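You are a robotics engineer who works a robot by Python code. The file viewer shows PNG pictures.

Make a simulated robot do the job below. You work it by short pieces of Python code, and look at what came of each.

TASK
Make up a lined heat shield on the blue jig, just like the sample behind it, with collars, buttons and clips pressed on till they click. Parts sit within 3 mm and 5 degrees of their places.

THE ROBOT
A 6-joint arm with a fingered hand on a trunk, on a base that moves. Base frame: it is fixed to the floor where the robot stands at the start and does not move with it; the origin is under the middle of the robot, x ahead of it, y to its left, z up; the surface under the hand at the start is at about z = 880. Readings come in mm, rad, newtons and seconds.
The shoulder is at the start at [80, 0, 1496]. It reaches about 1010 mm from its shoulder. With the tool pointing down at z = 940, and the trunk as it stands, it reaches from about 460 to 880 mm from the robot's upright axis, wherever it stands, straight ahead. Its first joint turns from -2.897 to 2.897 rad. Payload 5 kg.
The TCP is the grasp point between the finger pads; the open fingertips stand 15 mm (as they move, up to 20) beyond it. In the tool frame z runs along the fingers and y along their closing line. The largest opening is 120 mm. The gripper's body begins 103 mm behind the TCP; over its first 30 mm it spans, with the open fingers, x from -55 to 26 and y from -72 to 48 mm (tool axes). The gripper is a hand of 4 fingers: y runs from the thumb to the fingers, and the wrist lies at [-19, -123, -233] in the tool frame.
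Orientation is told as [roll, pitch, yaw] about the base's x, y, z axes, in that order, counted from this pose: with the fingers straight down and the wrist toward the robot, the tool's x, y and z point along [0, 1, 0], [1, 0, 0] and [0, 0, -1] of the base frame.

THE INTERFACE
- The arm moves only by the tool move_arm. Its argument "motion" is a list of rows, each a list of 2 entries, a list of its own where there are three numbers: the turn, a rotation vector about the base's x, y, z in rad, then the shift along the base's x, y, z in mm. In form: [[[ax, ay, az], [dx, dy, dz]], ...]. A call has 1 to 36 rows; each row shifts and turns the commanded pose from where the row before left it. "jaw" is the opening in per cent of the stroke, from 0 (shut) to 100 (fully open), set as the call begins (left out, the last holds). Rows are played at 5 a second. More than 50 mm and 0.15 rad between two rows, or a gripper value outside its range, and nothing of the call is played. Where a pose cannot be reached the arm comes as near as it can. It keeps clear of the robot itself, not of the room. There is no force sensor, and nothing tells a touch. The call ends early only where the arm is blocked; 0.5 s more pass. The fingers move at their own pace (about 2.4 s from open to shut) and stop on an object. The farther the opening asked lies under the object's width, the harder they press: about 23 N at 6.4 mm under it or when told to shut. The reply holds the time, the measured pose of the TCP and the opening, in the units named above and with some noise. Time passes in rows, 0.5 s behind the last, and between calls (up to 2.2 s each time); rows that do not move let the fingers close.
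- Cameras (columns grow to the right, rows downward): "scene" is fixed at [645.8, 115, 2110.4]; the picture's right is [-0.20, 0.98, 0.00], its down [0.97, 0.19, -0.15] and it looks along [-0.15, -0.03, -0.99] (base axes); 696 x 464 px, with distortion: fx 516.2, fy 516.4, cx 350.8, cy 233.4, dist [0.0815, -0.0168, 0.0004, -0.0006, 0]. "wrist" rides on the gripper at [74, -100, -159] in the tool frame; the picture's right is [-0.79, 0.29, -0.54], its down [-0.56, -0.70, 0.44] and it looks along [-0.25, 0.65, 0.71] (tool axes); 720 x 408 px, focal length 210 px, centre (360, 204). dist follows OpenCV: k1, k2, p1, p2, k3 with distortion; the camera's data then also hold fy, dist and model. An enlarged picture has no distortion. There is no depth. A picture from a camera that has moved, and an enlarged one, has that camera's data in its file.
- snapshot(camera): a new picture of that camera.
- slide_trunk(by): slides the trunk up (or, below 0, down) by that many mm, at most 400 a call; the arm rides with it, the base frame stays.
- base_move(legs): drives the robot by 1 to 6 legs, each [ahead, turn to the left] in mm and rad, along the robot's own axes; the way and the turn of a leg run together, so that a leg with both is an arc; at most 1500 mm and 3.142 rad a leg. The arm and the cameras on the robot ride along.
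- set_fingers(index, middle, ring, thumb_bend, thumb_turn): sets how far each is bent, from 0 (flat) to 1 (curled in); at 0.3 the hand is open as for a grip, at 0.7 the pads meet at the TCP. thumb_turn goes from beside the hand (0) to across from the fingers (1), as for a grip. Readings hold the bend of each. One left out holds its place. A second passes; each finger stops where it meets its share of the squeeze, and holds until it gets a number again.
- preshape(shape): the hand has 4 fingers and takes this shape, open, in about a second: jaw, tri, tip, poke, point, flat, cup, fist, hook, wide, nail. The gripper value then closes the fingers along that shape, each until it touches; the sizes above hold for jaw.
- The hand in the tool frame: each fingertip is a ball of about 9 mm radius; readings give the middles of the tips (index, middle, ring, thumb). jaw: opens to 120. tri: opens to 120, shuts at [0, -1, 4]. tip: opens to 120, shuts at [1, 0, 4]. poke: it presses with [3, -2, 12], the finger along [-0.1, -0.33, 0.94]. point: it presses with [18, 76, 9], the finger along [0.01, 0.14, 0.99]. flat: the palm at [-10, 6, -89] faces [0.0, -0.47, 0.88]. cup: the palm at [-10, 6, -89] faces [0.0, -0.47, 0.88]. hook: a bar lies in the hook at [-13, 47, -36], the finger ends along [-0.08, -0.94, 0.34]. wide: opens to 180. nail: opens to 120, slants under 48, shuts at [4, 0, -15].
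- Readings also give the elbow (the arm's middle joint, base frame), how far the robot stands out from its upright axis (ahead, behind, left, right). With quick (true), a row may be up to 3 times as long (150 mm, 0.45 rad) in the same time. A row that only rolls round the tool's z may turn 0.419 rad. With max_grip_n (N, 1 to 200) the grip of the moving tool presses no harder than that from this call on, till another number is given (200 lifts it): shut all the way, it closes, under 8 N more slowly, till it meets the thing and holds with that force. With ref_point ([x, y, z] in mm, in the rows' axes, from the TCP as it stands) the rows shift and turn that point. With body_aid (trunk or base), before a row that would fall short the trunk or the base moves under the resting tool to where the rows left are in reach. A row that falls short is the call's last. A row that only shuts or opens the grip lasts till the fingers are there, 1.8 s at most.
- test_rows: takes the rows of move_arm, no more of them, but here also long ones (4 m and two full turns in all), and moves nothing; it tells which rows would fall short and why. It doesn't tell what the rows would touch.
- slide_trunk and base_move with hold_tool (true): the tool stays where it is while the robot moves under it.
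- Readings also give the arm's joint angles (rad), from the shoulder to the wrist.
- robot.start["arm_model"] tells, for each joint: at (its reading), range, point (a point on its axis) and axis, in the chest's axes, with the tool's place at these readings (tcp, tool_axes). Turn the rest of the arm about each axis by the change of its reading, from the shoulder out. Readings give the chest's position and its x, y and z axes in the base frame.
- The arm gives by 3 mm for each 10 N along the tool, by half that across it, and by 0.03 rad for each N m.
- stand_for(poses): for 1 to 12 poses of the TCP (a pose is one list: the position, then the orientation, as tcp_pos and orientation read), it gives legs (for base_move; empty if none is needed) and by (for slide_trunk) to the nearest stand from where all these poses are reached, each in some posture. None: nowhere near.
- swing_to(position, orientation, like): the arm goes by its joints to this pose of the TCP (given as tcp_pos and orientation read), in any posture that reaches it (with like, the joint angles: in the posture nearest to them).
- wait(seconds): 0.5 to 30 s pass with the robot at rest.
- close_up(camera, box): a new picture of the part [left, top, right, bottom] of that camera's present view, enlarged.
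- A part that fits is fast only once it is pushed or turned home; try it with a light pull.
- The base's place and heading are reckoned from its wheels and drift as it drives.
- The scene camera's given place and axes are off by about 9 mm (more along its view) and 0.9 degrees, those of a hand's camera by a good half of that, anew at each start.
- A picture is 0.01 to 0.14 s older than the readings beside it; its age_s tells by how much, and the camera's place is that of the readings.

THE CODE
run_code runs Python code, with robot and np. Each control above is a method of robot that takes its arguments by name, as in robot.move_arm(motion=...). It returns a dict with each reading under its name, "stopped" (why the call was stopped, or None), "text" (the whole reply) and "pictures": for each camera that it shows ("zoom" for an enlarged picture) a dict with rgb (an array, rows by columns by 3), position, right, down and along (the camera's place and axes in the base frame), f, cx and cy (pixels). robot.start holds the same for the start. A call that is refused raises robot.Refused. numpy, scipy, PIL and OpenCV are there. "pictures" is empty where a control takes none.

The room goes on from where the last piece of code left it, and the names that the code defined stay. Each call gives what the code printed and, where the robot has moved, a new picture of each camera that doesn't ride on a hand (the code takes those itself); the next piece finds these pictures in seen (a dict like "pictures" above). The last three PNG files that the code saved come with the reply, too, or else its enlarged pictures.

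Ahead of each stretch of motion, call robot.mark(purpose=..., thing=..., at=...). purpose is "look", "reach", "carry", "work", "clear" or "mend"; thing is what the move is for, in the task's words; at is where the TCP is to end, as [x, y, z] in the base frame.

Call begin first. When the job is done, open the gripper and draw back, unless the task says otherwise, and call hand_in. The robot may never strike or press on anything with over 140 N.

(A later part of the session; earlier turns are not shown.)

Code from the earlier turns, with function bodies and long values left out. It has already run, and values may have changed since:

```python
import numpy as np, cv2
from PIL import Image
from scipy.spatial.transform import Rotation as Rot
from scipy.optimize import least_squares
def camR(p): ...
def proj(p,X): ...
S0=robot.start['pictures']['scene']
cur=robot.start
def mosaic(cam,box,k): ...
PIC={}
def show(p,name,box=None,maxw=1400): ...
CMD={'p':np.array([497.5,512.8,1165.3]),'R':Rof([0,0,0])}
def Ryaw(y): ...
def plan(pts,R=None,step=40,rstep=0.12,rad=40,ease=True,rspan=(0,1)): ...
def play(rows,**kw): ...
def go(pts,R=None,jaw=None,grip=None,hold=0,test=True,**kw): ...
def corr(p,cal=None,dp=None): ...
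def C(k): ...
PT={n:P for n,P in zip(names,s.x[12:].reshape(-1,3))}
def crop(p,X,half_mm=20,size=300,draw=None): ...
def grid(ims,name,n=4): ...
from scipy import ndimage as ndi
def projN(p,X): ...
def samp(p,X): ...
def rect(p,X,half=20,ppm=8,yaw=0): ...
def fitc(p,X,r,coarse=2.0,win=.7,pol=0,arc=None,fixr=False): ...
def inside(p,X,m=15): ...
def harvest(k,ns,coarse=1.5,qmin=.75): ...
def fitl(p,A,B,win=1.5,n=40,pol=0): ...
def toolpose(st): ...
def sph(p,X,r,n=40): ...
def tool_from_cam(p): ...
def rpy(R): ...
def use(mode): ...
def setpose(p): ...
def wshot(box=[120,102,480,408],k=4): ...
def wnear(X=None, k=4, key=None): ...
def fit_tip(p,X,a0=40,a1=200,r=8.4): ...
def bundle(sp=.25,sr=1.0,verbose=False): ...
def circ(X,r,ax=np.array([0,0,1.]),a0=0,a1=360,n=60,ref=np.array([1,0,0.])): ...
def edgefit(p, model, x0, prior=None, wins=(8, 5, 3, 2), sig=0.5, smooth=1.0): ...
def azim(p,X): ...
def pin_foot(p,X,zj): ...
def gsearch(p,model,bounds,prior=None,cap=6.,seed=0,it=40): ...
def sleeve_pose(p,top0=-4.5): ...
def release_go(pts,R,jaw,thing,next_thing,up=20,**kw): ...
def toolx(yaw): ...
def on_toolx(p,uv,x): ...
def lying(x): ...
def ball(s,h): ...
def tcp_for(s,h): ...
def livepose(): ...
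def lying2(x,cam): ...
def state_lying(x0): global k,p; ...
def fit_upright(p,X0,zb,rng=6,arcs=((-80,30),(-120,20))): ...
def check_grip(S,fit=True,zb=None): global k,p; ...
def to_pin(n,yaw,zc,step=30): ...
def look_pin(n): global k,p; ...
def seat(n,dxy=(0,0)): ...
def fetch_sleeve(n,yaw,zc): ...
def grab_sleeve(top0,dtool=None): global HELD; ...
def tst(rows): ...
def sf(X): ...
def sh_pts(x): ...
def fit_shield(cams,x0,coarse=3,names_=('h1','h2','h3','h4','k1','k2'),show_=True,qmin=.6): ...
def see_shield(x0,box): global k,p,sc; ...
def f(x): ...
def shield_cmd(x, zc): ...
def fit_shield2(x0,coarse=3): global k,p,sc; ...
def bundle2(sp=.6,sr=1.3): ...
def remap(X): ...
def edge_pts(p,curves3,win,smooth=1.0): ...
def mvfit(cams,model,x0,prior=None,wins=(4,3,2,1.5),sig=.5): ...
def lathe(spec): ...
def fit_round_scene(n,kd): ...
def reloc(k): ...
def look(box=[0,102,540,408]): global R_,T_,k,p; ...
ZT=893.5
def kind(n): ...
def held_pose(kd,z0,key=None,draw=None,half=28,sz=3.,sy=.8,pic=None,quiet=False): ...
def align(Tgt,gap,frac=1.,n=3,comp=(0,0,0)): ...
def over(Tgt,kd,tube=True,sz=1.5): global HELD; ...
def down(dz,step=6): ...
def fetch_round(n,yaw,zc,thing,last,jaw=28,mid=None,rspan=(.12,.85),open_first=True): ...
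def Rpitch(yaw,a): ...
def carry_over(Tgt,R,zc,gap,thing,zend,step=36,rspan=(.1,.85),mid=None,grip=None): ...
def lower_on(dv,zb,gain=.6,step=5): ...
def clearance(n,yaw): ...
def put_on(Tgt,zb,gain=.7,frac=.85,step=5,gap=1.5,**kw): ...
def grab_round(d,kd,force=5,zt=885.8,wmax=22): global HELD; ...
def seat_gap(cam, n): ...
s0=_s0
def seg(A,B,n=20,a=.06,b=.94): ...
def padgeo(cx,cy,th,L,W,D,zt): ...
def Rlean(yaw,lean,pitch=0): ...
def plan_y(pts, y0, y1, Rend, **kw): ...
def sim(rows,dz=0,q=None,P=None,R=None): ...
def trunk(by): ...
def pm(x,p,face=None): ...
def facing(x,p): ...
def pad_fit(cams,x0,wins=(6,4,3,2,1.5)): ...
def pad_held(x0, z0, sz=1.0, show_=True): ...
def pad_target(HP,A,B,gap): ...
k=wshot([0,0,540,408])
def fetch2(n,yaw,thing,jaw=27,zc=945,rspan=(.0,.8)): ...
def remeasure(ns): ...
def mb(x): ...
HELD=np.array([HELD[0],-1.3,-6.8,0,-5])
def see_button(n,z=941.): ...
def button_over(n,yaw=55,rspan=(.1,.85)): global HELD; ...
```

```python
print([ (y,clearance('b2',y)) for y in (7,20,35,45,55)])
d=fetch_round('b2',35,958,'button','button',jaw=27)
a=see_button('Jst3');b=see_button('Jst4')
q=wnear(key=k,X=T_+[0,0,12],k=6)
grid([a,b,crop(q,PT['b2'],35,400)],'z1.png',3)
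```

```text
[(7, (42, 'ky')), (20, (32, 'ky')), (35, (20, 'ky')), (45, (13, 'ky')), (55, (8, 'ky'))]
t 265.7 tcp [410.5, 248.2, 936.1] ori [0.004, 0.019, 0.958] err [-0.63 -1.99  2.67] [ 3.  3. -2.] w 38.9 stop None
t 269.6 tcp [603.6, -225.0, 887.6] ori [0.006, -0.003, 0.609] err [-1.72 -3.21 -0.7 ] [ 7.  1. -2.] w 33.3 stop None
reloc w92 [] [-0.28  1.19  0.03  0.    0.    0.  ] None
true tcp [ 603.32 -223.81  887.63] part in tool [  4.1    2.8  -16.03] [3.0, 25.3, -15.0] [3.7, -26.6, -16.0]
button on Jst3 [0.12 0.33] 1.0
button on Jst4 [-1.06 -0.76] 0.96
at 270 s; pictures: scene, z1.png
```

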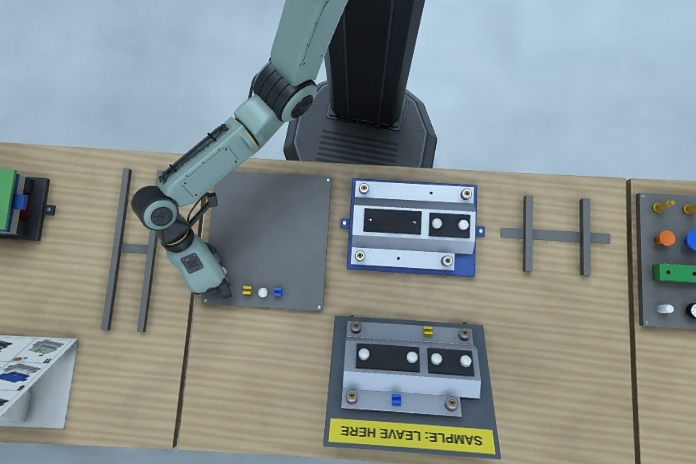

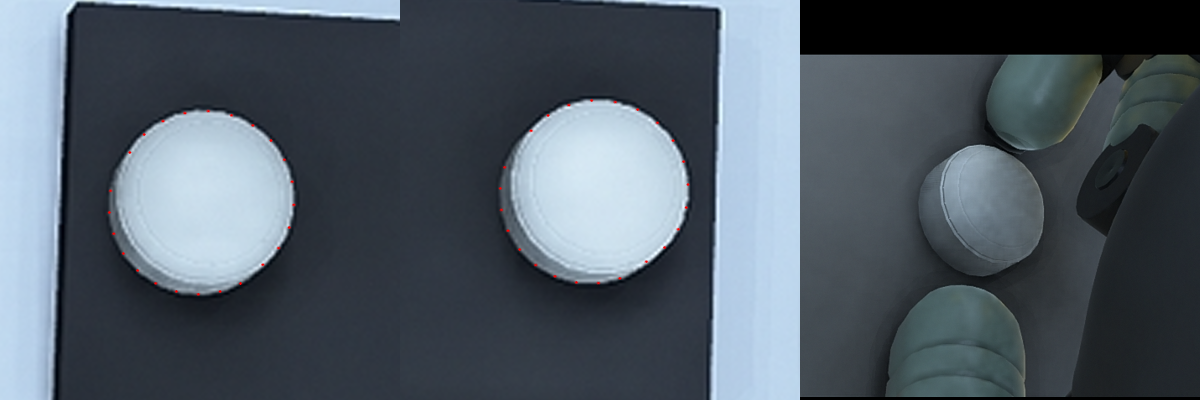

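```python
remeasure(['Jst1','Jst2','Jk1','Jk2','TA','TB','TC','TD'])
grab_round(d,'b',wmax=20.5)
```

```text
Jst1 [424.83 100.29 946.25] [-0.    0.01  0.  ] 1.58 0.97
Jst2 [411.87 199.59 946.25] [0. 0. 0.] 1.57 0.97
Jk1 [327.74 228.78 906.55] [-0.  0.  0.] 3.54 0.94
Jk2 [495.57 180.13 906.55] [0.   0.01 0.  ] 3.49 0.97
TA [349.26  70.91 924.45] [ 0.01 -0.    0.  ] 4.18 1.0
TB [318.16 308.85 924.45] [-0.    0.01  0.  ] 4.16 0.94
TC [507.92  91.41 924.45] [0.   0.01 0.  ] 4.15 1.0
TD [481.88 290.04 924.45] [0. 0. 0.] 4.16 1.0
t 270.5 tcp [605.7, -222.6, 886.1] ori [0.004, -0.001, 0.611] err [-0.92 -2.09  1.3 ] [4. 1. 0.] w 33.2 stop None
t 271.6 tcp [605.5, -222.5, 885.6] ori [0.005, -0.002, 0.609] err [-1.12 -1.99  0.8 ] [ 5.  1. -2.] w 19.7 stop None
[3.7, 16.5, -14.9] [2.8, -20.7, -16.7]
reloc w93 [] [-0.63 -0.03 -0.53  0.    0.    0.  ] None
[ 604.87 -222.53  885.07]
held [ 3.81 -1.89 -7.93  2.97 -1.34] mid [  3.25  -1.5  -15.8 ] q 0.93 bottom [ 601.16 -220.53  893.01] axis [-2.68  1.15 99.96]
at 272 s; pictures: scene, z1.png
```

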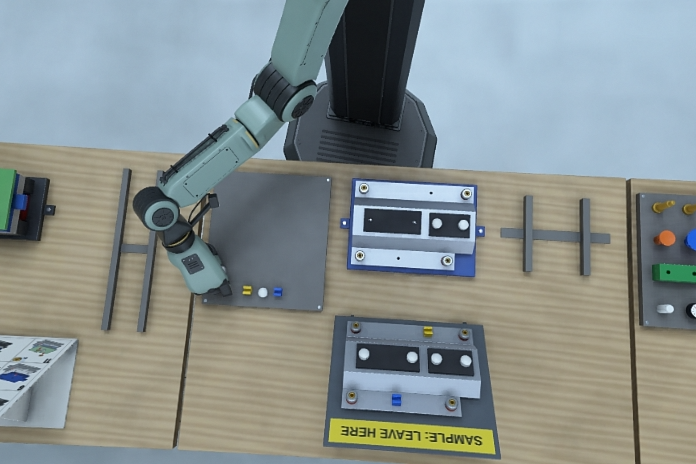

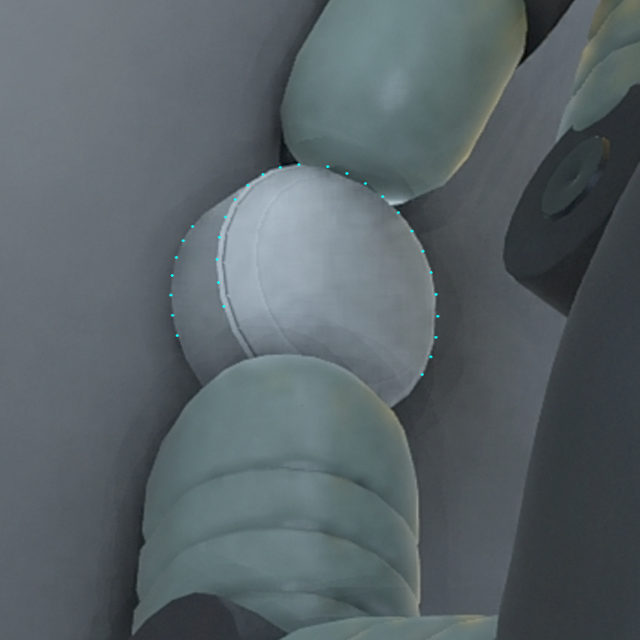

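```python
button_over('Jst2')
```

```text
t 275.7 tcp [414.5, 197.4, 943.0] ori [0.0, 0.026, 0.958] err [-0.89 -0.88 -0.63] [-5.  3. -2.] w 16.1 stop None
[4.4, 15.0, -15.2] [3.6, -19.7, -17.6]
reloc w94 ['TC', 'TD', 'Jk1'] [-0.49 -0.53  0.86 -0.07 -0.16  0.8 ] 0.9
held [  3.79  -1.81  -5.49  -1.08 -13.14] mid [  4.    -1.75 -16.4 ] q 0.9 bottom [409.94 197.77 949.41] axis [-5.14 -9.16 99.45]
move by [ 1.92  1.83 -3.16] true err [-1.38 -1.33  0.25]
at 276 s; pictures: scene, z1.png
```

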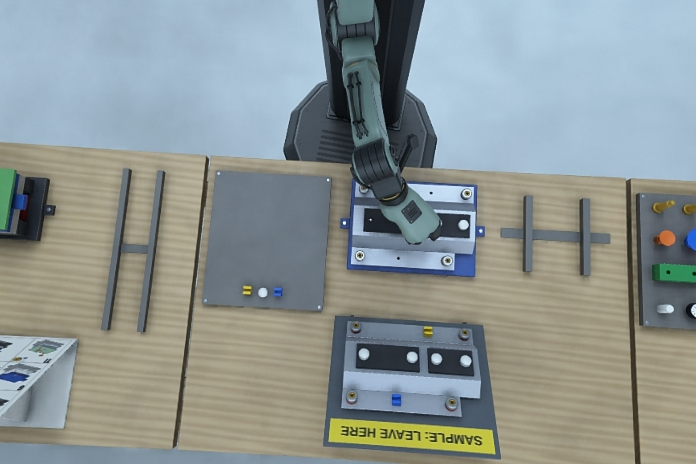

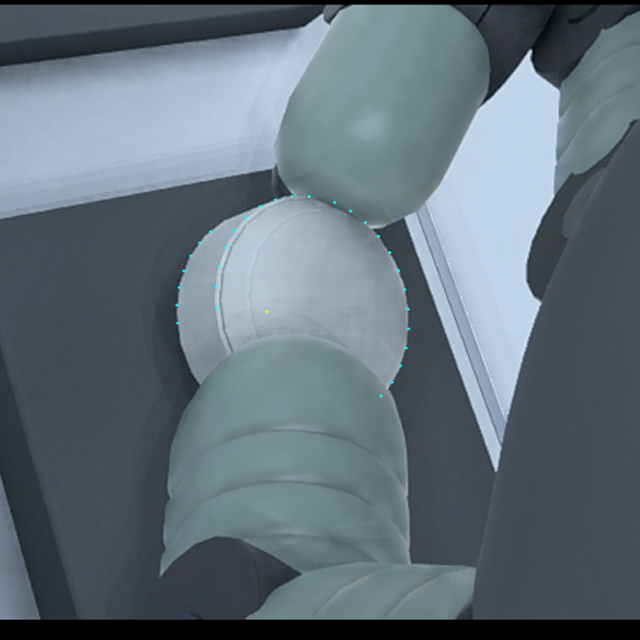

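```python
HELD[3:]-=[3.3,-1.5]
B=T_+R_@HELD[:3]
tg=PT['Jst2'].copy();tg[:2]=B[:2]+.8*(tg[:2]-B[:2])
rows=align(tg,1.8,frac=.8);print(np.round(np.sum(np.array(rows),0),3),tst(rows));HELD[3:]+=[3.3,-1.5]
play(rows);over(PT['Jst2'],'b',tube=False,sz=1.0)
```

```text
[[-0.08  0.01  0.  ]
 [ 1.47  1.03 -1.33]] OK
t 276.8 tcp [415.9, 197.9, 941.8] ori [-0.033, 0.09, 0.958] err [-0.96 -1.41 -0.5 ] [ 2.  0. -0.] w 15.2 stop None
reloc w95 ['TC', 'TD', 'Jk1'] [-0.89  0.09  0.27  0.32  0.33 -0.97] 0.8
held [  3.58  -1.52  -4.97   0.36 -14.06] mid [  3.55  -1.85 -15.7 ] q 0.86 bottom [411.3  199.21 947.02] axis [-5.8  -2.01 99.81]
move by [ 0.56  0.39 -0.77] true err [-1.88 -1.38 -0.25]
at 277 s; pictures: scene, z1.png
```

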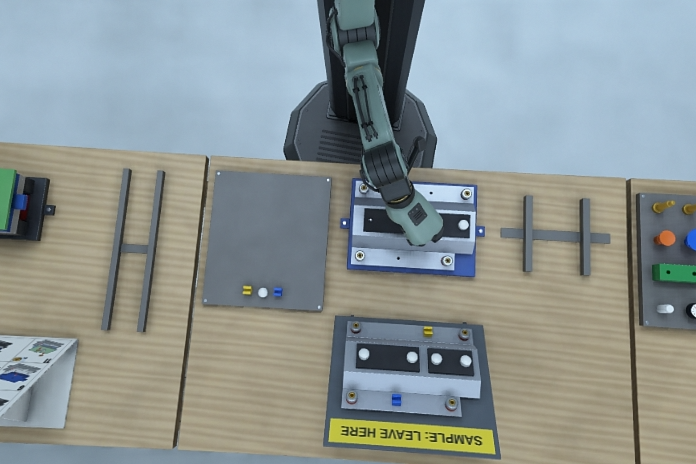

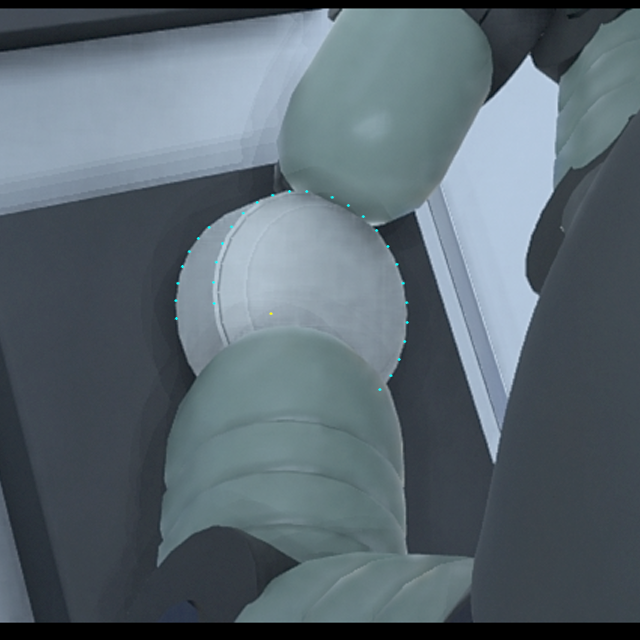

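```python
HELD[3:]-=[3.3,-1.5]; put_on(PT['Jst2'],940.6,gain=.7,frac=.7,step=3,gap=2); HELD[3:]+=[3.3,-1.5]
print(cur['fingertips'][0],cur['fingertips'][3])
over(PT['Jst2'],'b',tube=False,sz=1.2)
```

```text
t 278.1 tcp [414.6, 199.1, 937.6] ori [-0.028, 0.119, 0.958] err [-2.57 -0.38  1.75] [ 0.  5. -1.] w 15.2 stop None
[4.4, 15.0, -15.2] [2.7, -19.9, -16.2]
reloc w96 ['TC', 'TD', 'Jk1'] [ 1.18 -1.1  -0.46  0.21 -0.26 -0.8 ] 0.8
held [  3.5   -1.43  -5.03   0.1  -11.16] mid [  3.55  -1.85 -15.7 ] q 0.88 bottom [412.38 199.36 942.24] axis [-1.93  2.28 99.96]
move by [-0.51  0.23  4.01] true err [-1.34 -1.54  1.32]
at 278 s; pictures: scene, z1.png
```

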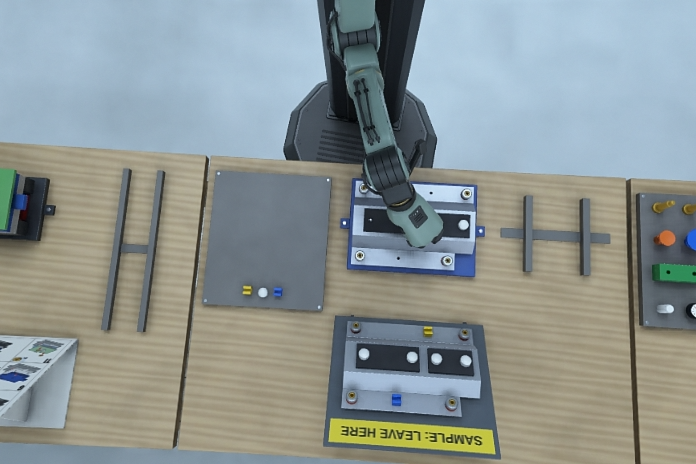

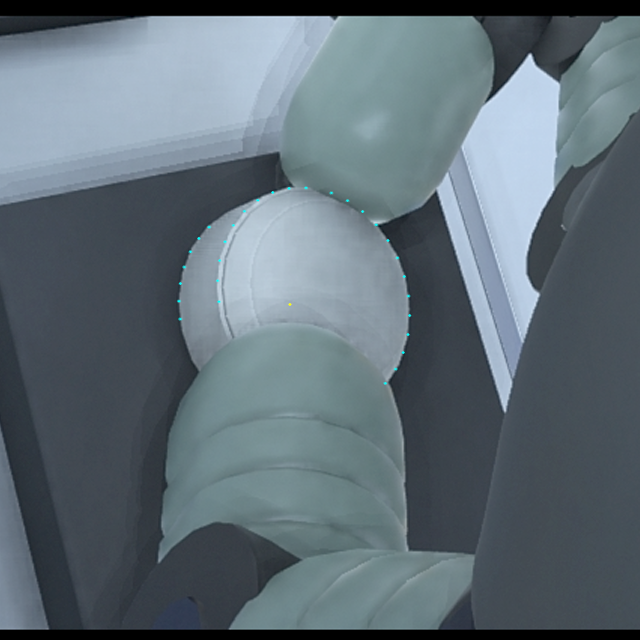

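```python
print([ (y,clearance('b4',y)) for y in (0,7,14,20)])
d=fetch_round('b4',8,958,'button','button',jaw=27)
a=see_button('Jst2');b=see_button('Jst3')
q=wnear(key=k,X=T_+[0,0,12],k=4)
grid([a,b,crop(q,PT['b4'],60,400)],'z1.png',3)
```

```text
[(0, (12, 'kb')), (7, (13, 'ky')), (14, (11, 'ky')), (20, (8, 'ky'))]
t 279.6 tcp [416.7, 197.2, 935.8] ori [-0.028, 0.119, 0.958] err [-0.47 -2.28 -0.05] [ 0.  5. -1.] w 34.3 stop None
t 282.8 tcp [629.4, -118.8, 889.6] ori [0.004, 0.007, 0.146] err [-3.17 -1.51  1.3 ] [3. 7. 6.] w 33.4 stop None
reloc w97 ['tsFR'] [-0.22 -1.09 -0.23 -0.37  0.06 -0.25] 0.1
true tcp [ 629.16 -119.98  889.39] part in tool [  5.78   3.68 -14.32] [2.5, 26.2, -14.3] [2.4, -26.6, -16.1]
button on Jst2 [-0.03  0.01] 1.0
button on Jst3 [0.12 0.32] 1.0
at 283 s; pictures: scene, z1.png
```

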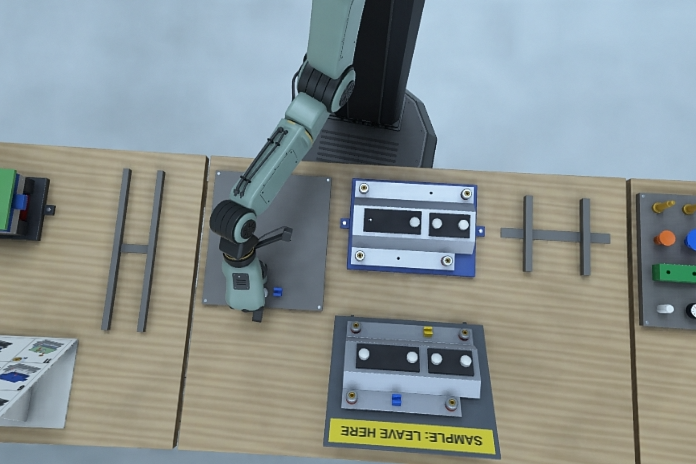

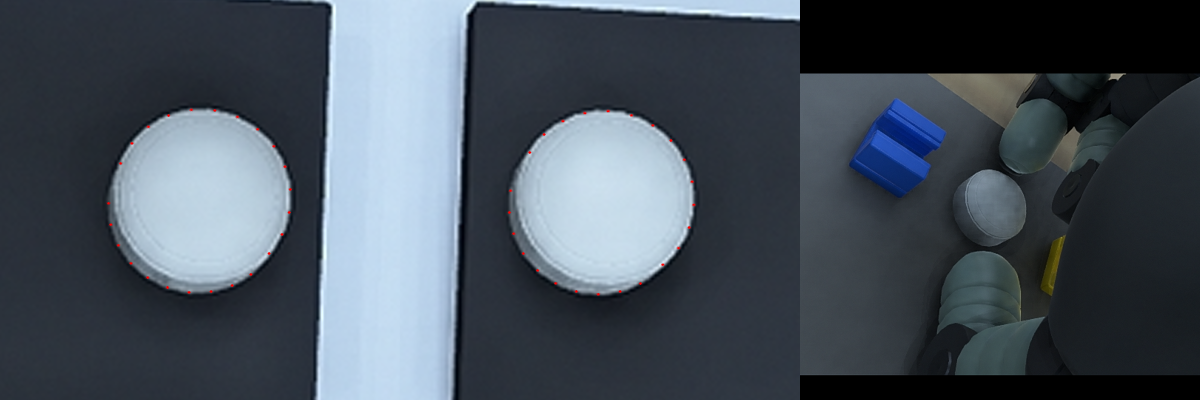

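```python
KB1=wnear(key=k,X=PT['kb']-[0,0,8],k=6)
KY1=wnear(key=k,X=PT['ky']-[0,0,8],k=6)
g=lambda im:((im/255.)**.6*255).astype(np.uint8)
grid([g(crop(KB1,PT['kb']-[0,0,8],24,700)),g(crop(KY1,PT['ky']-[0,0,8],24,700))],'z1.png',2)
print(KB1['position'],KB1['along'],KB1['f'])
```

```text
[ 521.33  -63.35 1048.14] [ 0.67 -0.15 -0.72] 1261.5
at 283 s; pictures: z1.png
```

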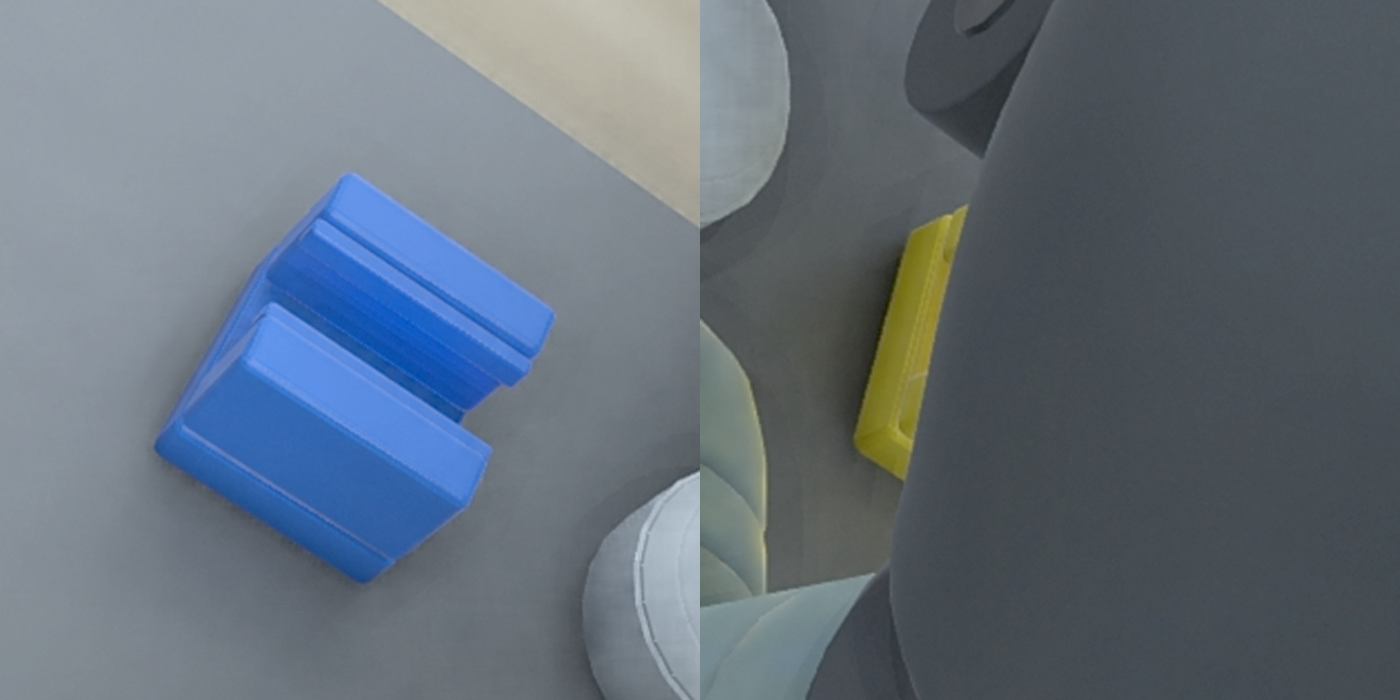

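```python
remeasure(['Jst1','Jk1','Jk2','TA','TB','TC','TD'])
grab_round(d,'b',wmax=20.5)
KB2=wnear(key=k,X=PT['kb']-[0,0,8],k=6)
```

```text
Jst1 [424.83 100.29 946.25] [0. 0. 0.] 1.58 0.97
Jk1 [327.75 228.77 906.55] [ 0.01 -0.    0.  ] 3.54 0.93
Jk2 [495.58 180.12 906.55] [ 0.01 -0.01  0.  ] 3.48 0.97
TA [349.25  70.91 924.45] [-0.01 -0.    0.  ] 4.18 1.0
TB [318.16 308.85 924.45] [-0. -0.  0.] 4.16 0.92
TC [507.92  91.41 924.45] [0. 0. 0.] 4.15 1.0
TD [481.88 290.04 924.45] [-0. -0.  0.] 4.16 0.99
t 283.4 tcp [633.8, -117.1, 885.1] ori [0.004, 0.003, 0.144] err [-0.89 -1.44  0.69] [4. 4. 4.] w 33.4 stop None
t 284.5 tcp [633.6, -117.4, 885.3] ori [0.004, 0.003, 0.144] err [-1.09 -1.74  0.89] [4. 4. 4.] w 19.3 stop None
[4.1, 17.2, -14.8] [2.9, -21.0, -16.2]
reloc w98 ['tsFR'] [-0.04  0.02  0.   -0.29  0.52  0.05] 0.2
[ 633.49 -117.42  885.26]
held [ 4.56 -1.95 -7.51  3.17  0.21] mid [  3.5  -1.3 -15.5] q 0.97 bottom [ 630.93 -113.21  892.8 ] axis [ 0.16  2.84 99.96]
at 284 s; pictures: scene, z1.png
```

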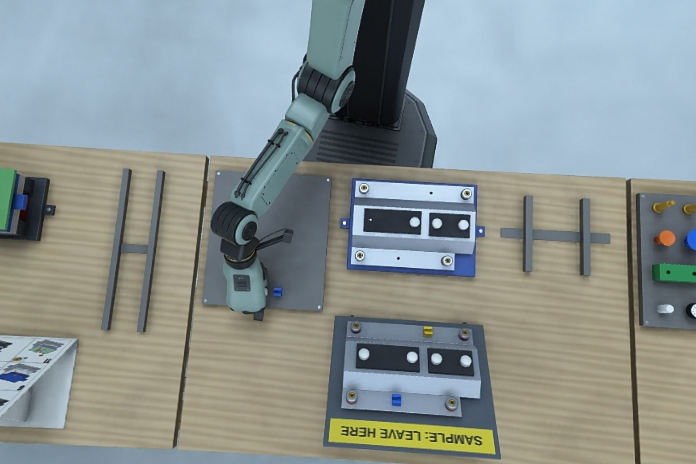

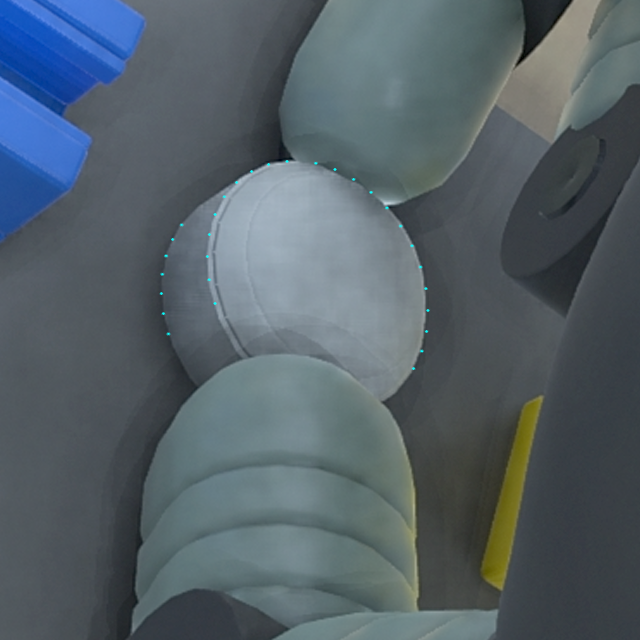

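```python
okY=None
for y in (55,62,70,78):
    R=Rpitch(y,.02);P=PT['Jst1']+[0,0,4]-R@np.array([HELD[0],-1.2,-6.9]);c=CMD['p'].copy()
    rows=plan([(c[0],c[1],960),(P[0],P[1],960),P],R,rad=18,step=36,rspan=(.1,.85))+[[[0,0,0],[-3,-3,-12]]]
    t=tst(rows);print(y,t[:200])
    if t=='OK' and okY is None: okY=y
print(okY)
```

```text
55 OK
62 OK
70 OK
78 OK
55
at 284 s; pictures: scene
```

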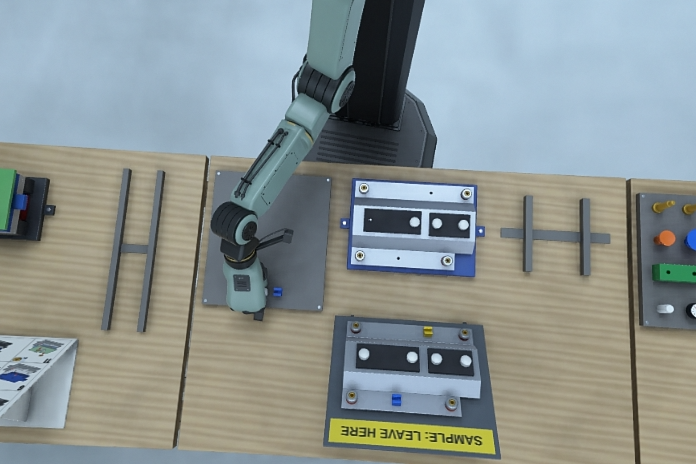

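```python
button_over('Jst1',yaw=60)
```

```text
t 287.5 tcp [427.8, 98.0, 943.6] ori [0.005, 0.024, 1.045] err [-1.31 -0.93 -0.03] [-1.  6. -2.] w 16.5 stop None
[5.2, 15.7, -14.9] [3.3, -19.9, -15.6]
reloc w99 ['scrL', 'tsFR', 'TA', 'Jk1'] [-0.51 -0.28 -0.32 -1.05 -0.42  0.53] 0.8
held [ 4.58 -1.67 -6.39  2.77 -2.47] mid [  4.25  -1.5  -15.25] q 0.9 bottom [422.63  98.58 949.73] axis [-2.04  1.19 99.97]
move by [ 2.2   1.7  -3.48] true err [-1.78 -1.32 -0.35]
at 288 s; pictures: scene, z1.png
```

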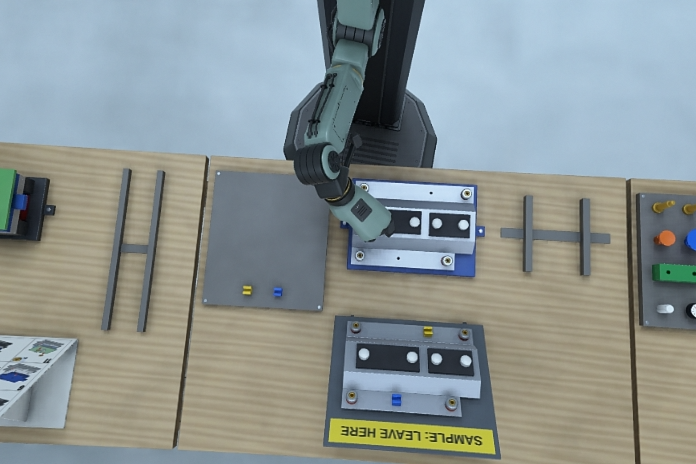

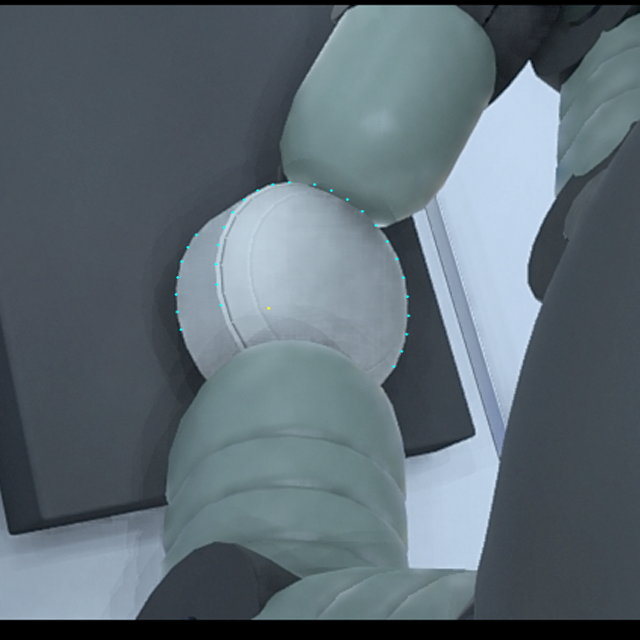

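```python
HELD[3:]-=[3.3,-1.5]
B=T_+R_@HELD[:3]
tg=PT['Jst1'].copy();tg[:2]=B[:2]+.8*(tg[:2]-B[:2])
rows=align(tg,2.0,frac=0,n=2);print(np.round(np.sum(np.array(rows),0),3),tst(rows));HELD[3:]+=[3.3,-1.5]
play(rows);over(PT['Jst1'],'b',tube=False,sz=1.0)
```

```text
[[ 0.    0.    0.  ]
 [ 1.76  1.36 -1.48]] OK
t 288.4 tcp [427.4, 99.3, 943.3] ori [0.003, 0.02, 1.046] err [-3.47 -0.99  1.15] [ 2.  3. -1.] w 16.5 stop None
reloc w100 ['scrL', 'tsFR', 'TA', 'Jk1'] [ 1.34 -0.15 -0.84 -0.82  0.28 -0.4 ] 1.2
held [ 4.49 -1.57 -6.2   3.   -2.19] mid [  4.25  -1.5  -15.25] q 0.92 bottom [424.12  99.97 948.64] axis [-2.41  1.27 99.96]
move by [ 0.71  0.31 -2.39] true err [-2.16 -1.32  0.25]
at 288 s; pictures: scene, z1.png
```

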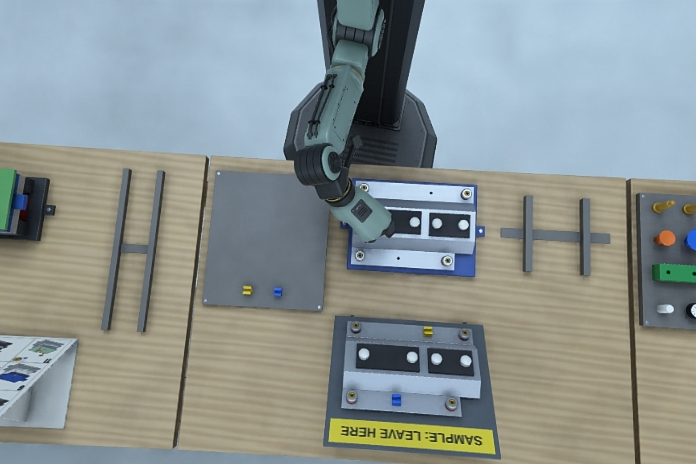

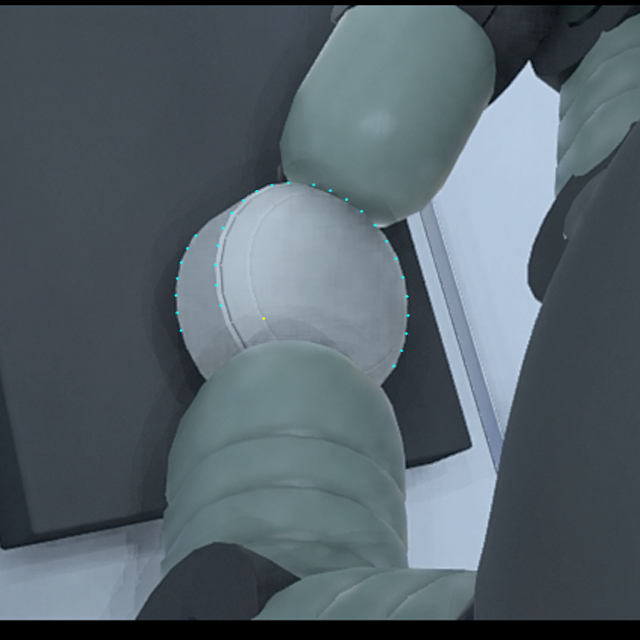

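```python
HELD[3:]-=[3.3,-1.5]; put_on(PT['Jst1'],940.3,gain=.5,frac=.5,step=3,gap=1.5); HELD[3:]+=[3.3,-1.5]
print(cur['fingertips'][0],cur['fingertips'][3])
over(PT['Jst1'],'b',tube=False,sz=1.2)
```

```text
t 289.7 tcp [429.8, 99.7, 934.7] ori [0.005, 0.02, 1.046] err [-1.43 -0.75  0.89] [ 3.  4. -1.] w 16.6 stop None
[5.2, 15.7, -14.9] [3.3, -19.9, -15.6]
reloc w101 ['scrL', 'tsFR', 'TA', 'Jk1'] [ 0.47 -0.39 -0.02 -1.79 -0.37  0.09] 1.1
held [ 4.43 -1.27 -6.92  3.42 -3.28] mid [  4.25  -1.5  -15.25] q 0.92 bottom [425.96 100.27 941.6 ] axis [-3.2   0.53 99.95]
move by [-1.12  0.02  4.65] true err [-0.9  -1.42  0.82]
at 290 s; pictures: scene, z1.png
```

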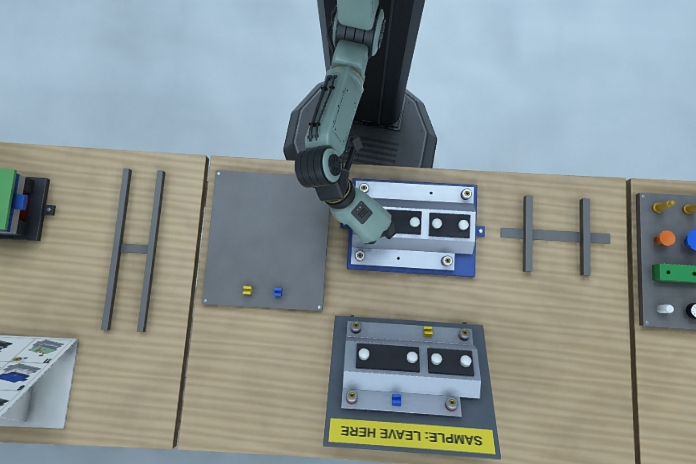

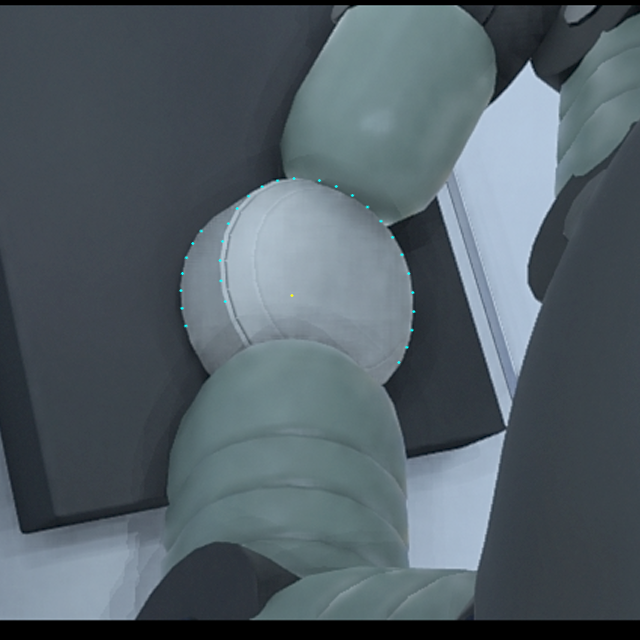

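```python
def scene_at(X,k=6):
    u=proj(corr(dict(S0,cam='scene')),X);return corr(mosaic('scene',[u[0]-58,u[1]-38,u[0]+50,u[1]+30],k))
SCK=scene_at((PT['ky']+PT['kb'])/2)
sfull=corr(dict(S0,cam='scene'))
SY=corr(mosaic('scene',[370,295,480,365],6));SB=corr(mosaic('scene',[340,365,450,435],6))
def px(p,u,h=90,size=450):
    x,y=int(u[0]),int(u[1]);return cv2.resize(p['rgb'][max(0,y-h):y+h,max(0,x-h):x+h],(size,size),interpolation=cv2.INTER_CUBIC)
def cen(p,col):
    a=p['rgb'].astype(int);m=(a[...,0]-a[...,2]>80) if col=='y' else (a[...,2]-a[...,0]>80)
    l,n=ndi.label(m);s=ndi.sum(m,l,range(1,n+1));i=np.argmax(s)+1;return ndi.center_of_mass(l==i)[::-1]
grid([crop(SCK,PT['ky']-[0,0,6],22,450),crop(SCK,PT['kb']-[0,0,6],22,450),px(SY,cen(SY,'y'),60),px(SB,cen(SB,'b'),60)],'z1.png',2)
Image.fromarray(crop(C('s0') if 's0' in PIC else s0,[415,200,900],190,900)).save('z2.png')
for n,z in(('ky',910),('kb',910),('Jk1',925),('Jk2',925)):
    for y in(97.5,-82.5):
        P=PT[n].copy();P[2]=z
        rv=Rot.from_matrix(Ryaw(y)@CMD['R'].T).as_rotvec()
        print(n,y,robot.test_rows(motion=[[[0,0,0],[0,0,20]],[rv.tolist(),(P-CMD['p']-[0,0,20]).tolist()]])['text'][:330].replace('\n',' | '))
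```

```text
ky 97.5 every row is in reach | fingertips at the last pose, as now bent (base frame): [[625.0, -134.0, 925.0], [644.0, -152.0, 977.0], [666.0, -151.0, 986.0], [632.0, -170.0, 926.0]]
ky -82.5 every row is in reach | fingertips at the last pose, as now bent (base frame): [[639.0, -165.0, 925.0], [621.0, -147.0, 977.0], [599.0, -148.0, 986.0], [633.0, -129.0, 926.0]]
kb 97.5 every row is in reach | fingertips at the last pose, as now bent (base frame): [[616.0, -65.0, 925.0], [635.0, -82.0, 977.0], [657.0, -81.0, 986.0], [623.0, -100.0, 926.0]]
kb -82.5 every row is in reach | fingertips at the last pose, as now bent (base frame): [[630.0, -95.0, 925.0], [612.0, -77.0, 977.0], [590.0, -78.0, 986.0], [624.0, -60.0, 926.0]]
Jk1 97.5 every row is in reach | fingertips at the last pose, as now bent (base frame): [[320.0, 242.0, 940.0], [338.0, 225.0, 992.0], [361.0, 226.0, 1001.0], [327.0, 207.0, 941.0]]
Jk1 -82.5 would fall short: row 2 (row 2: the arm would meet the robot's body; short by 138.0 mm and 2.059 rad; no clear posture reaches the last pose from here; it does with the tool turned by [0.419, -0.314, 0.0] rad about the base axes; with body_aid the robot looks for a place from which the rows are in reach) | fingertips at the last p
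Jk2 97.5 every row is in reach | fingertips at the last pose, as now bent (base frame): [[488.0, 194.0, 940.0], [506.0, 176.0, 992.0], [528.0, 177.0, 1001.0], [494.0, 158.0, 941.0]]
Jk2 -82.5 would fall short: row 2 (row 2: joint 5 at its end (1 is at the shoulder); short by 6.0 mm and 0.157 rad; the last pose is in reach with the trunk moved by 50.0 mm; with body_aid the robot looks for a place from which the rows are in reach) | fingertips at the last pose, as now bent (base frame): [[502.0, 163.0, 940.0], [483.0, 18
at 290 s; pictures: scene, z1.png, z2.png
```

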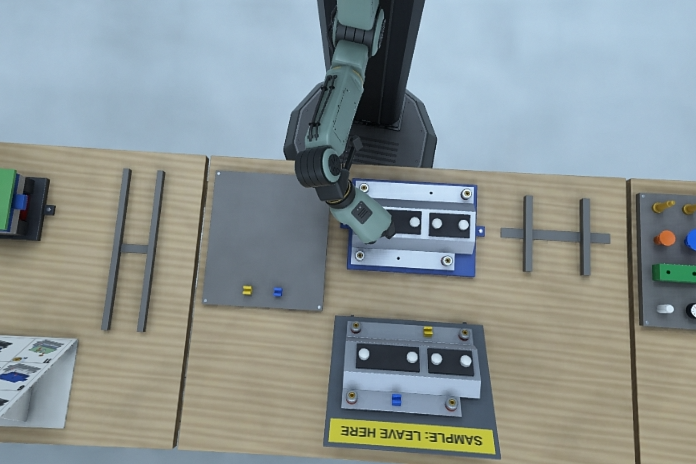

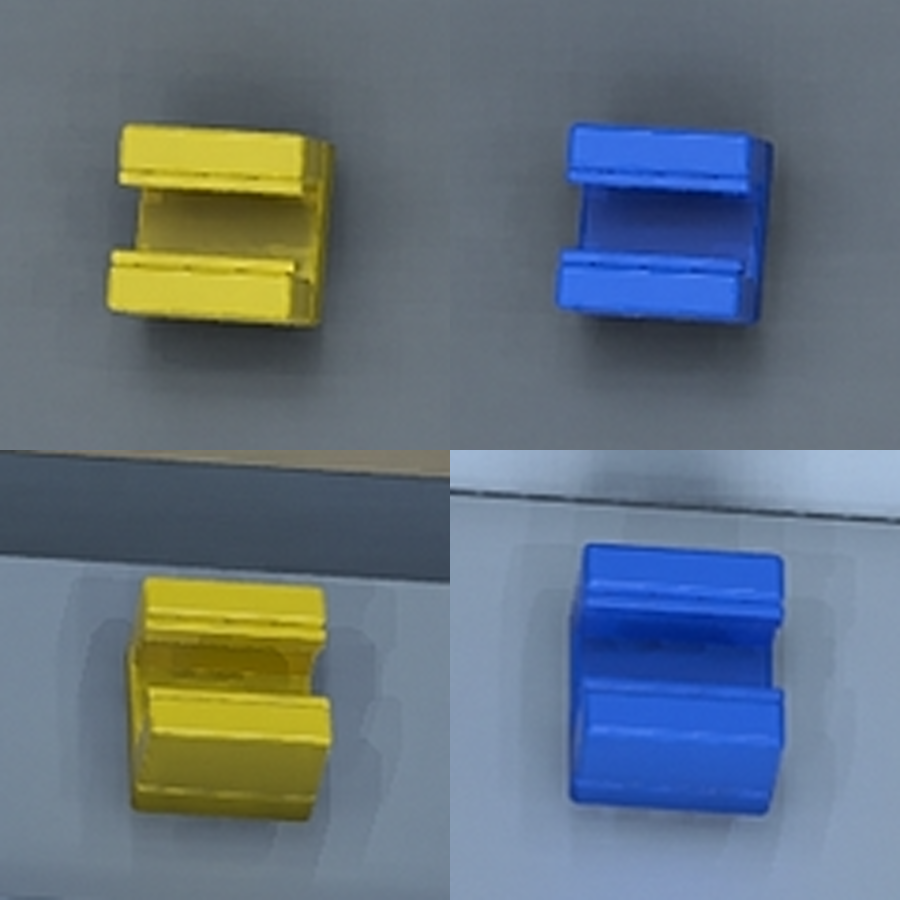

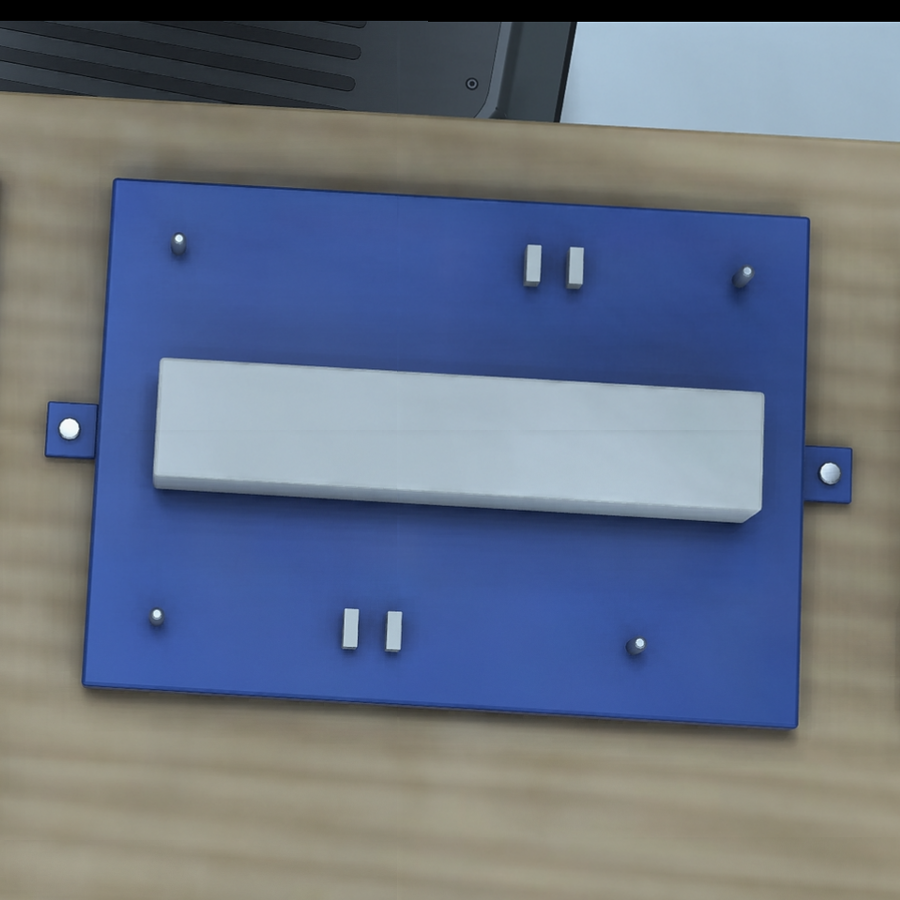

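```python
def clip_curves(X,Rc,H=18.,L=18.,W=18.4,t=4.4,Lb=18.6,Wb=18.6,which='top'):
    # clip frame: u along channel, v across, w up; X = middle of the underside
    P=lambda u,v,w:np.array(X)+Rc@np.array([u,v,w],float)
    S=lambda a,b,n=14:np.linspace(P(*a),P(*b),n)
    c=[];e=1.2
    for s in(1,-1):
        c+=[S((-L/2+e,s*W/2,H),(L/2-e,s*W/2,H)),S((-L/2+e,s*(W/2-t),H),(L/2-e,s*(W/2-t),H))]
        for q in(1,-1):c+=[S((q*L/2,s*(W/2-.9),H),(q*L/2,s*(W/2-t+.5),H),6)]
    return c
def Rclip(yaw):
    a=np.radians(yaw+90);return np.array([[np.cos(a),-np.sin(a),0],[np.sin(a),np.cos(a),0],[0,0,1]])
CL={}
for n in('ky','kb'):
    m=lambda x:clip_curves([x[0],x[1],ZT],Rclip(x[2]),18.,x[3],x[4],x[5])
    x,q,E=edgefit(SCK,m,[PT[n][0],PT[n][1],7.5,18,18,4.4],wins=(1.,.7,.5),sig=.15);print(n,x,q);CL[n]=x
x=CL['kb']
m=lambda y:clip_curves([y[0],y[1],ZT],Rclip(y[2]),y[3],y[4],y[5],y[6])
y0=[x[0],x[1],x[2],18,x[3],x[4],x[5]]
bot=lambda y:[np.array([y[0],y[1],ZT])+Rclip(y[2])@np.array([a*9.2,b*9.2,0]) for a in(1,-1) for b in(1,-1)]
grid([g(crop(KB1,PT['kb']-[0,0,8],20,700,[(np.vstack(m(y0)),(255,0,0)),(bot(y0),(255,255,0))])),crop(SCK,PT['kb']-[0,0,6],20,700,[(np.vstack(m(y0)),(255,0,0)),(bot(y0),(255,255,0))])],'z1.png',2)
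```

```text
ky [ 633.42 -148.8     7.32   17.67   18.12    5.8 ] 1.0
kb [624.25 -78.26   7.36  19.87  17.96   5.7 ] 0.975
at 290 s; pictures: z1.png
```

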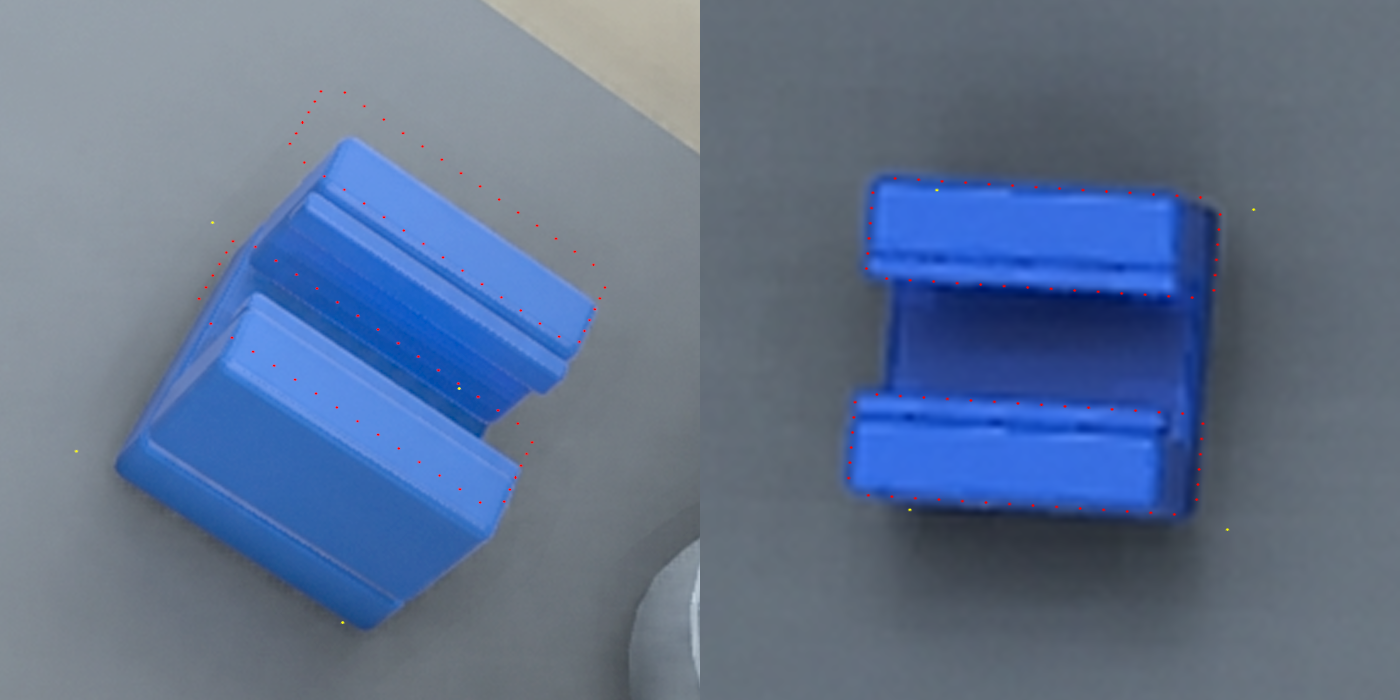

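```python
def uncrop(p,X,half,size,v):
    u=proj(p,X);d=(camR(p)@(np.array(X)-p['position']))[2];h=half*p['f']/d;s=size/(2*h)
    return (np.array(v,float)+.5)/s+(u-h)
# u along +y-ish ; v = towards -x
ow=[((1,-1,1),(347,134)),((-1,-1,1),(599,309)),((1,1,1),(224,366)),((-1,1,1),(490,540)),((1,1,0),(113,468)),((-1,1,0),(366,633))]
os_=[((-1,1,1),(870-700,175)),((1,1,1),(1180-700,191)),((-1,-1,1),(846-700,493)),((1,-1,1),(1160-700,511)),((1,1,0),(1220-700,209)),((1,-1,0),(1194-700,520))]
def f(x):
    r=[]
    for p_,X0,obs,off,wt in((KB1,PT['kb']-[0,0,8],ow,np.r_[x[6:8],0],KB1['f']/180),(SCK,PT['kb']-[0,0,6],os_,np.zeros(3),SCK['f']/1220)):
        for (a,b,c),v in obs:
            P=np.array([x[0],x[1],ZT])+off+Rclip(x[2])@np.array([a*x[4]/2,b*x[5]/2,x[3] if c else .4])
            r+=list((proj(p_,P)-uncrop(p_,X0,20,700,v))/wt)
    return np.r_[r,x[6:8]*.1]
s=least_squares(f,[624,-78,7.4,15,18,18,0,0]);print(s.x,np.abs(s.fun).max())
CH,CLn,CW=s.x[3:6]
def clip_top(X,Rc):
    P=lambda u,v,w:np.array(X)+Rc@np.array([u,v,w],float);S=lambda a,b,n=14:np.linspace(P(*a),P(*b),n)
    c=[]
    for s_ in(1,-1):
        c+=[S((-7.8,s_*9,CH),(7.8,s_*9,CH)),S((-7.8,s_*3.2,CH-1),(7.8,s_*3.2,CH-1)),S((-9,s_*8,CH),(-9,s_*4,CH),7)]
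    c+=[S((9,-8,.6),(9,8,.6))]
    return c
ims=[]
for n in('ky','kb'):
    m=lambda x:clip_top([x[0],x[1],ZT],Rclip(x[2]))
    x,q,E=edgefit(SCK,m,[CL[n][0],-148.9 if n=='ky' else s.x[1],7.4],wins=(.7,.5),sig=.15);print(n,x,q);CL[n]=x
    ims.append(crop(SCK,PT[n]-[0,0,6],16,500,[(np.vstack(m(x)),(255,0,0))]))
grid(ims,'z1.png',2)
```

```text
[624.28 -79.82   7.61  15.47  17.75  17.88   0.01  -0.43] 0.2856908073111874
ky [ 633.36 -149.31    7.38] 0.9642857142857143
kb [624.35 -79.8    7.47] 1.0
at 290 s; pictures: z1.png
```

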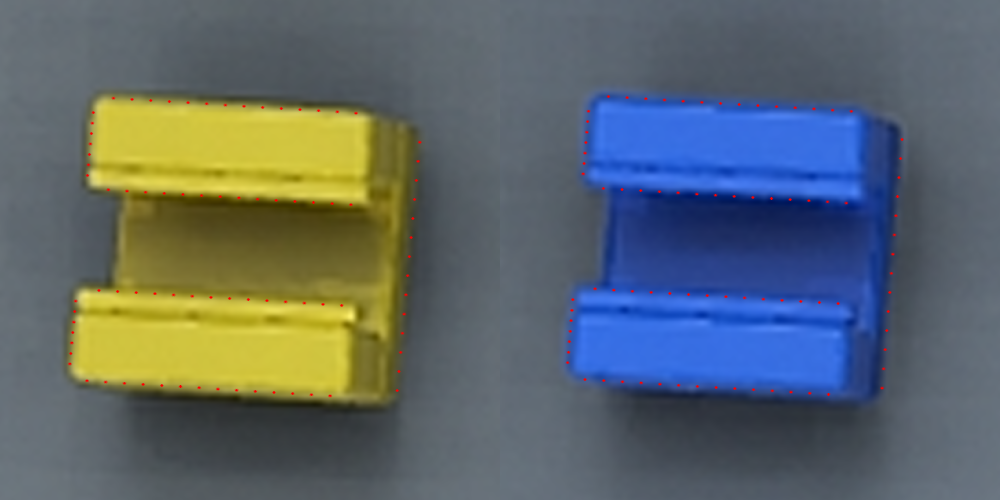

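```python
PT['ky']=np.r_[CL['ky'][:2],ZT];PT['kb']=np.r_[CL['kb'][:2],ZT]
def chain(poses):
    p0,R0=CMD['p'].copy(),CMD['R'].copy();rows=[]
    for P,R in poses:
        rows.append([Rot.from_matrix(R@R0.T).as_rotvec().tolist(),(np.array(P,float)-p0).tolist()]);p0,R0=np.array(P,float),R
    return rows
c=CMD['p']
for y in(76,82,88,97):
    R=Ryaw(y)
    for zt in (960,952):
        A=PT['TA'];B=PT['TB'];Cc=PT['TC'];D=PT['TD']
        ps=[((c[0]+10,c[1],975),CMD['R']),((Cc[0],Cc[1],965),R),((Cc[0],Cc[1],922),R),((Cc[0],Cc[1],zt),R),((430,62,zt+5),R),((A[0],A[1],zt),R),((A[0],A[1],920),R),((A[0],A[1],zt),R),((B[0],B[1],zt),R),((B[0],B[1],920),R),((B[0],B[1],975),R),((D[0],D[1],975),R)]
        print(y,zt,tst(chain(ps))[:260])
```

```text
76 960 OK
76 952 would fall short: row 9, 10, 11 (row 9: the arm would meet the robot's body; short by 154.0 mm and 0.0 rad; an
82 960 OK
82 952 OK
88 960 OK
88 952 OK
97 960 would fall short: row 5, 6, 8 (row 5: joint 5 at its end (1 is at the shoulder); short by 48.0 mm and 0.0 rad;
97 952 would fall short: row 5, 6, 8 (row 5: joint 5 at its end (1 is at the shoulder); short by 32.0 mm and 0.0 rad;
at 290 s; pictures: scene
```

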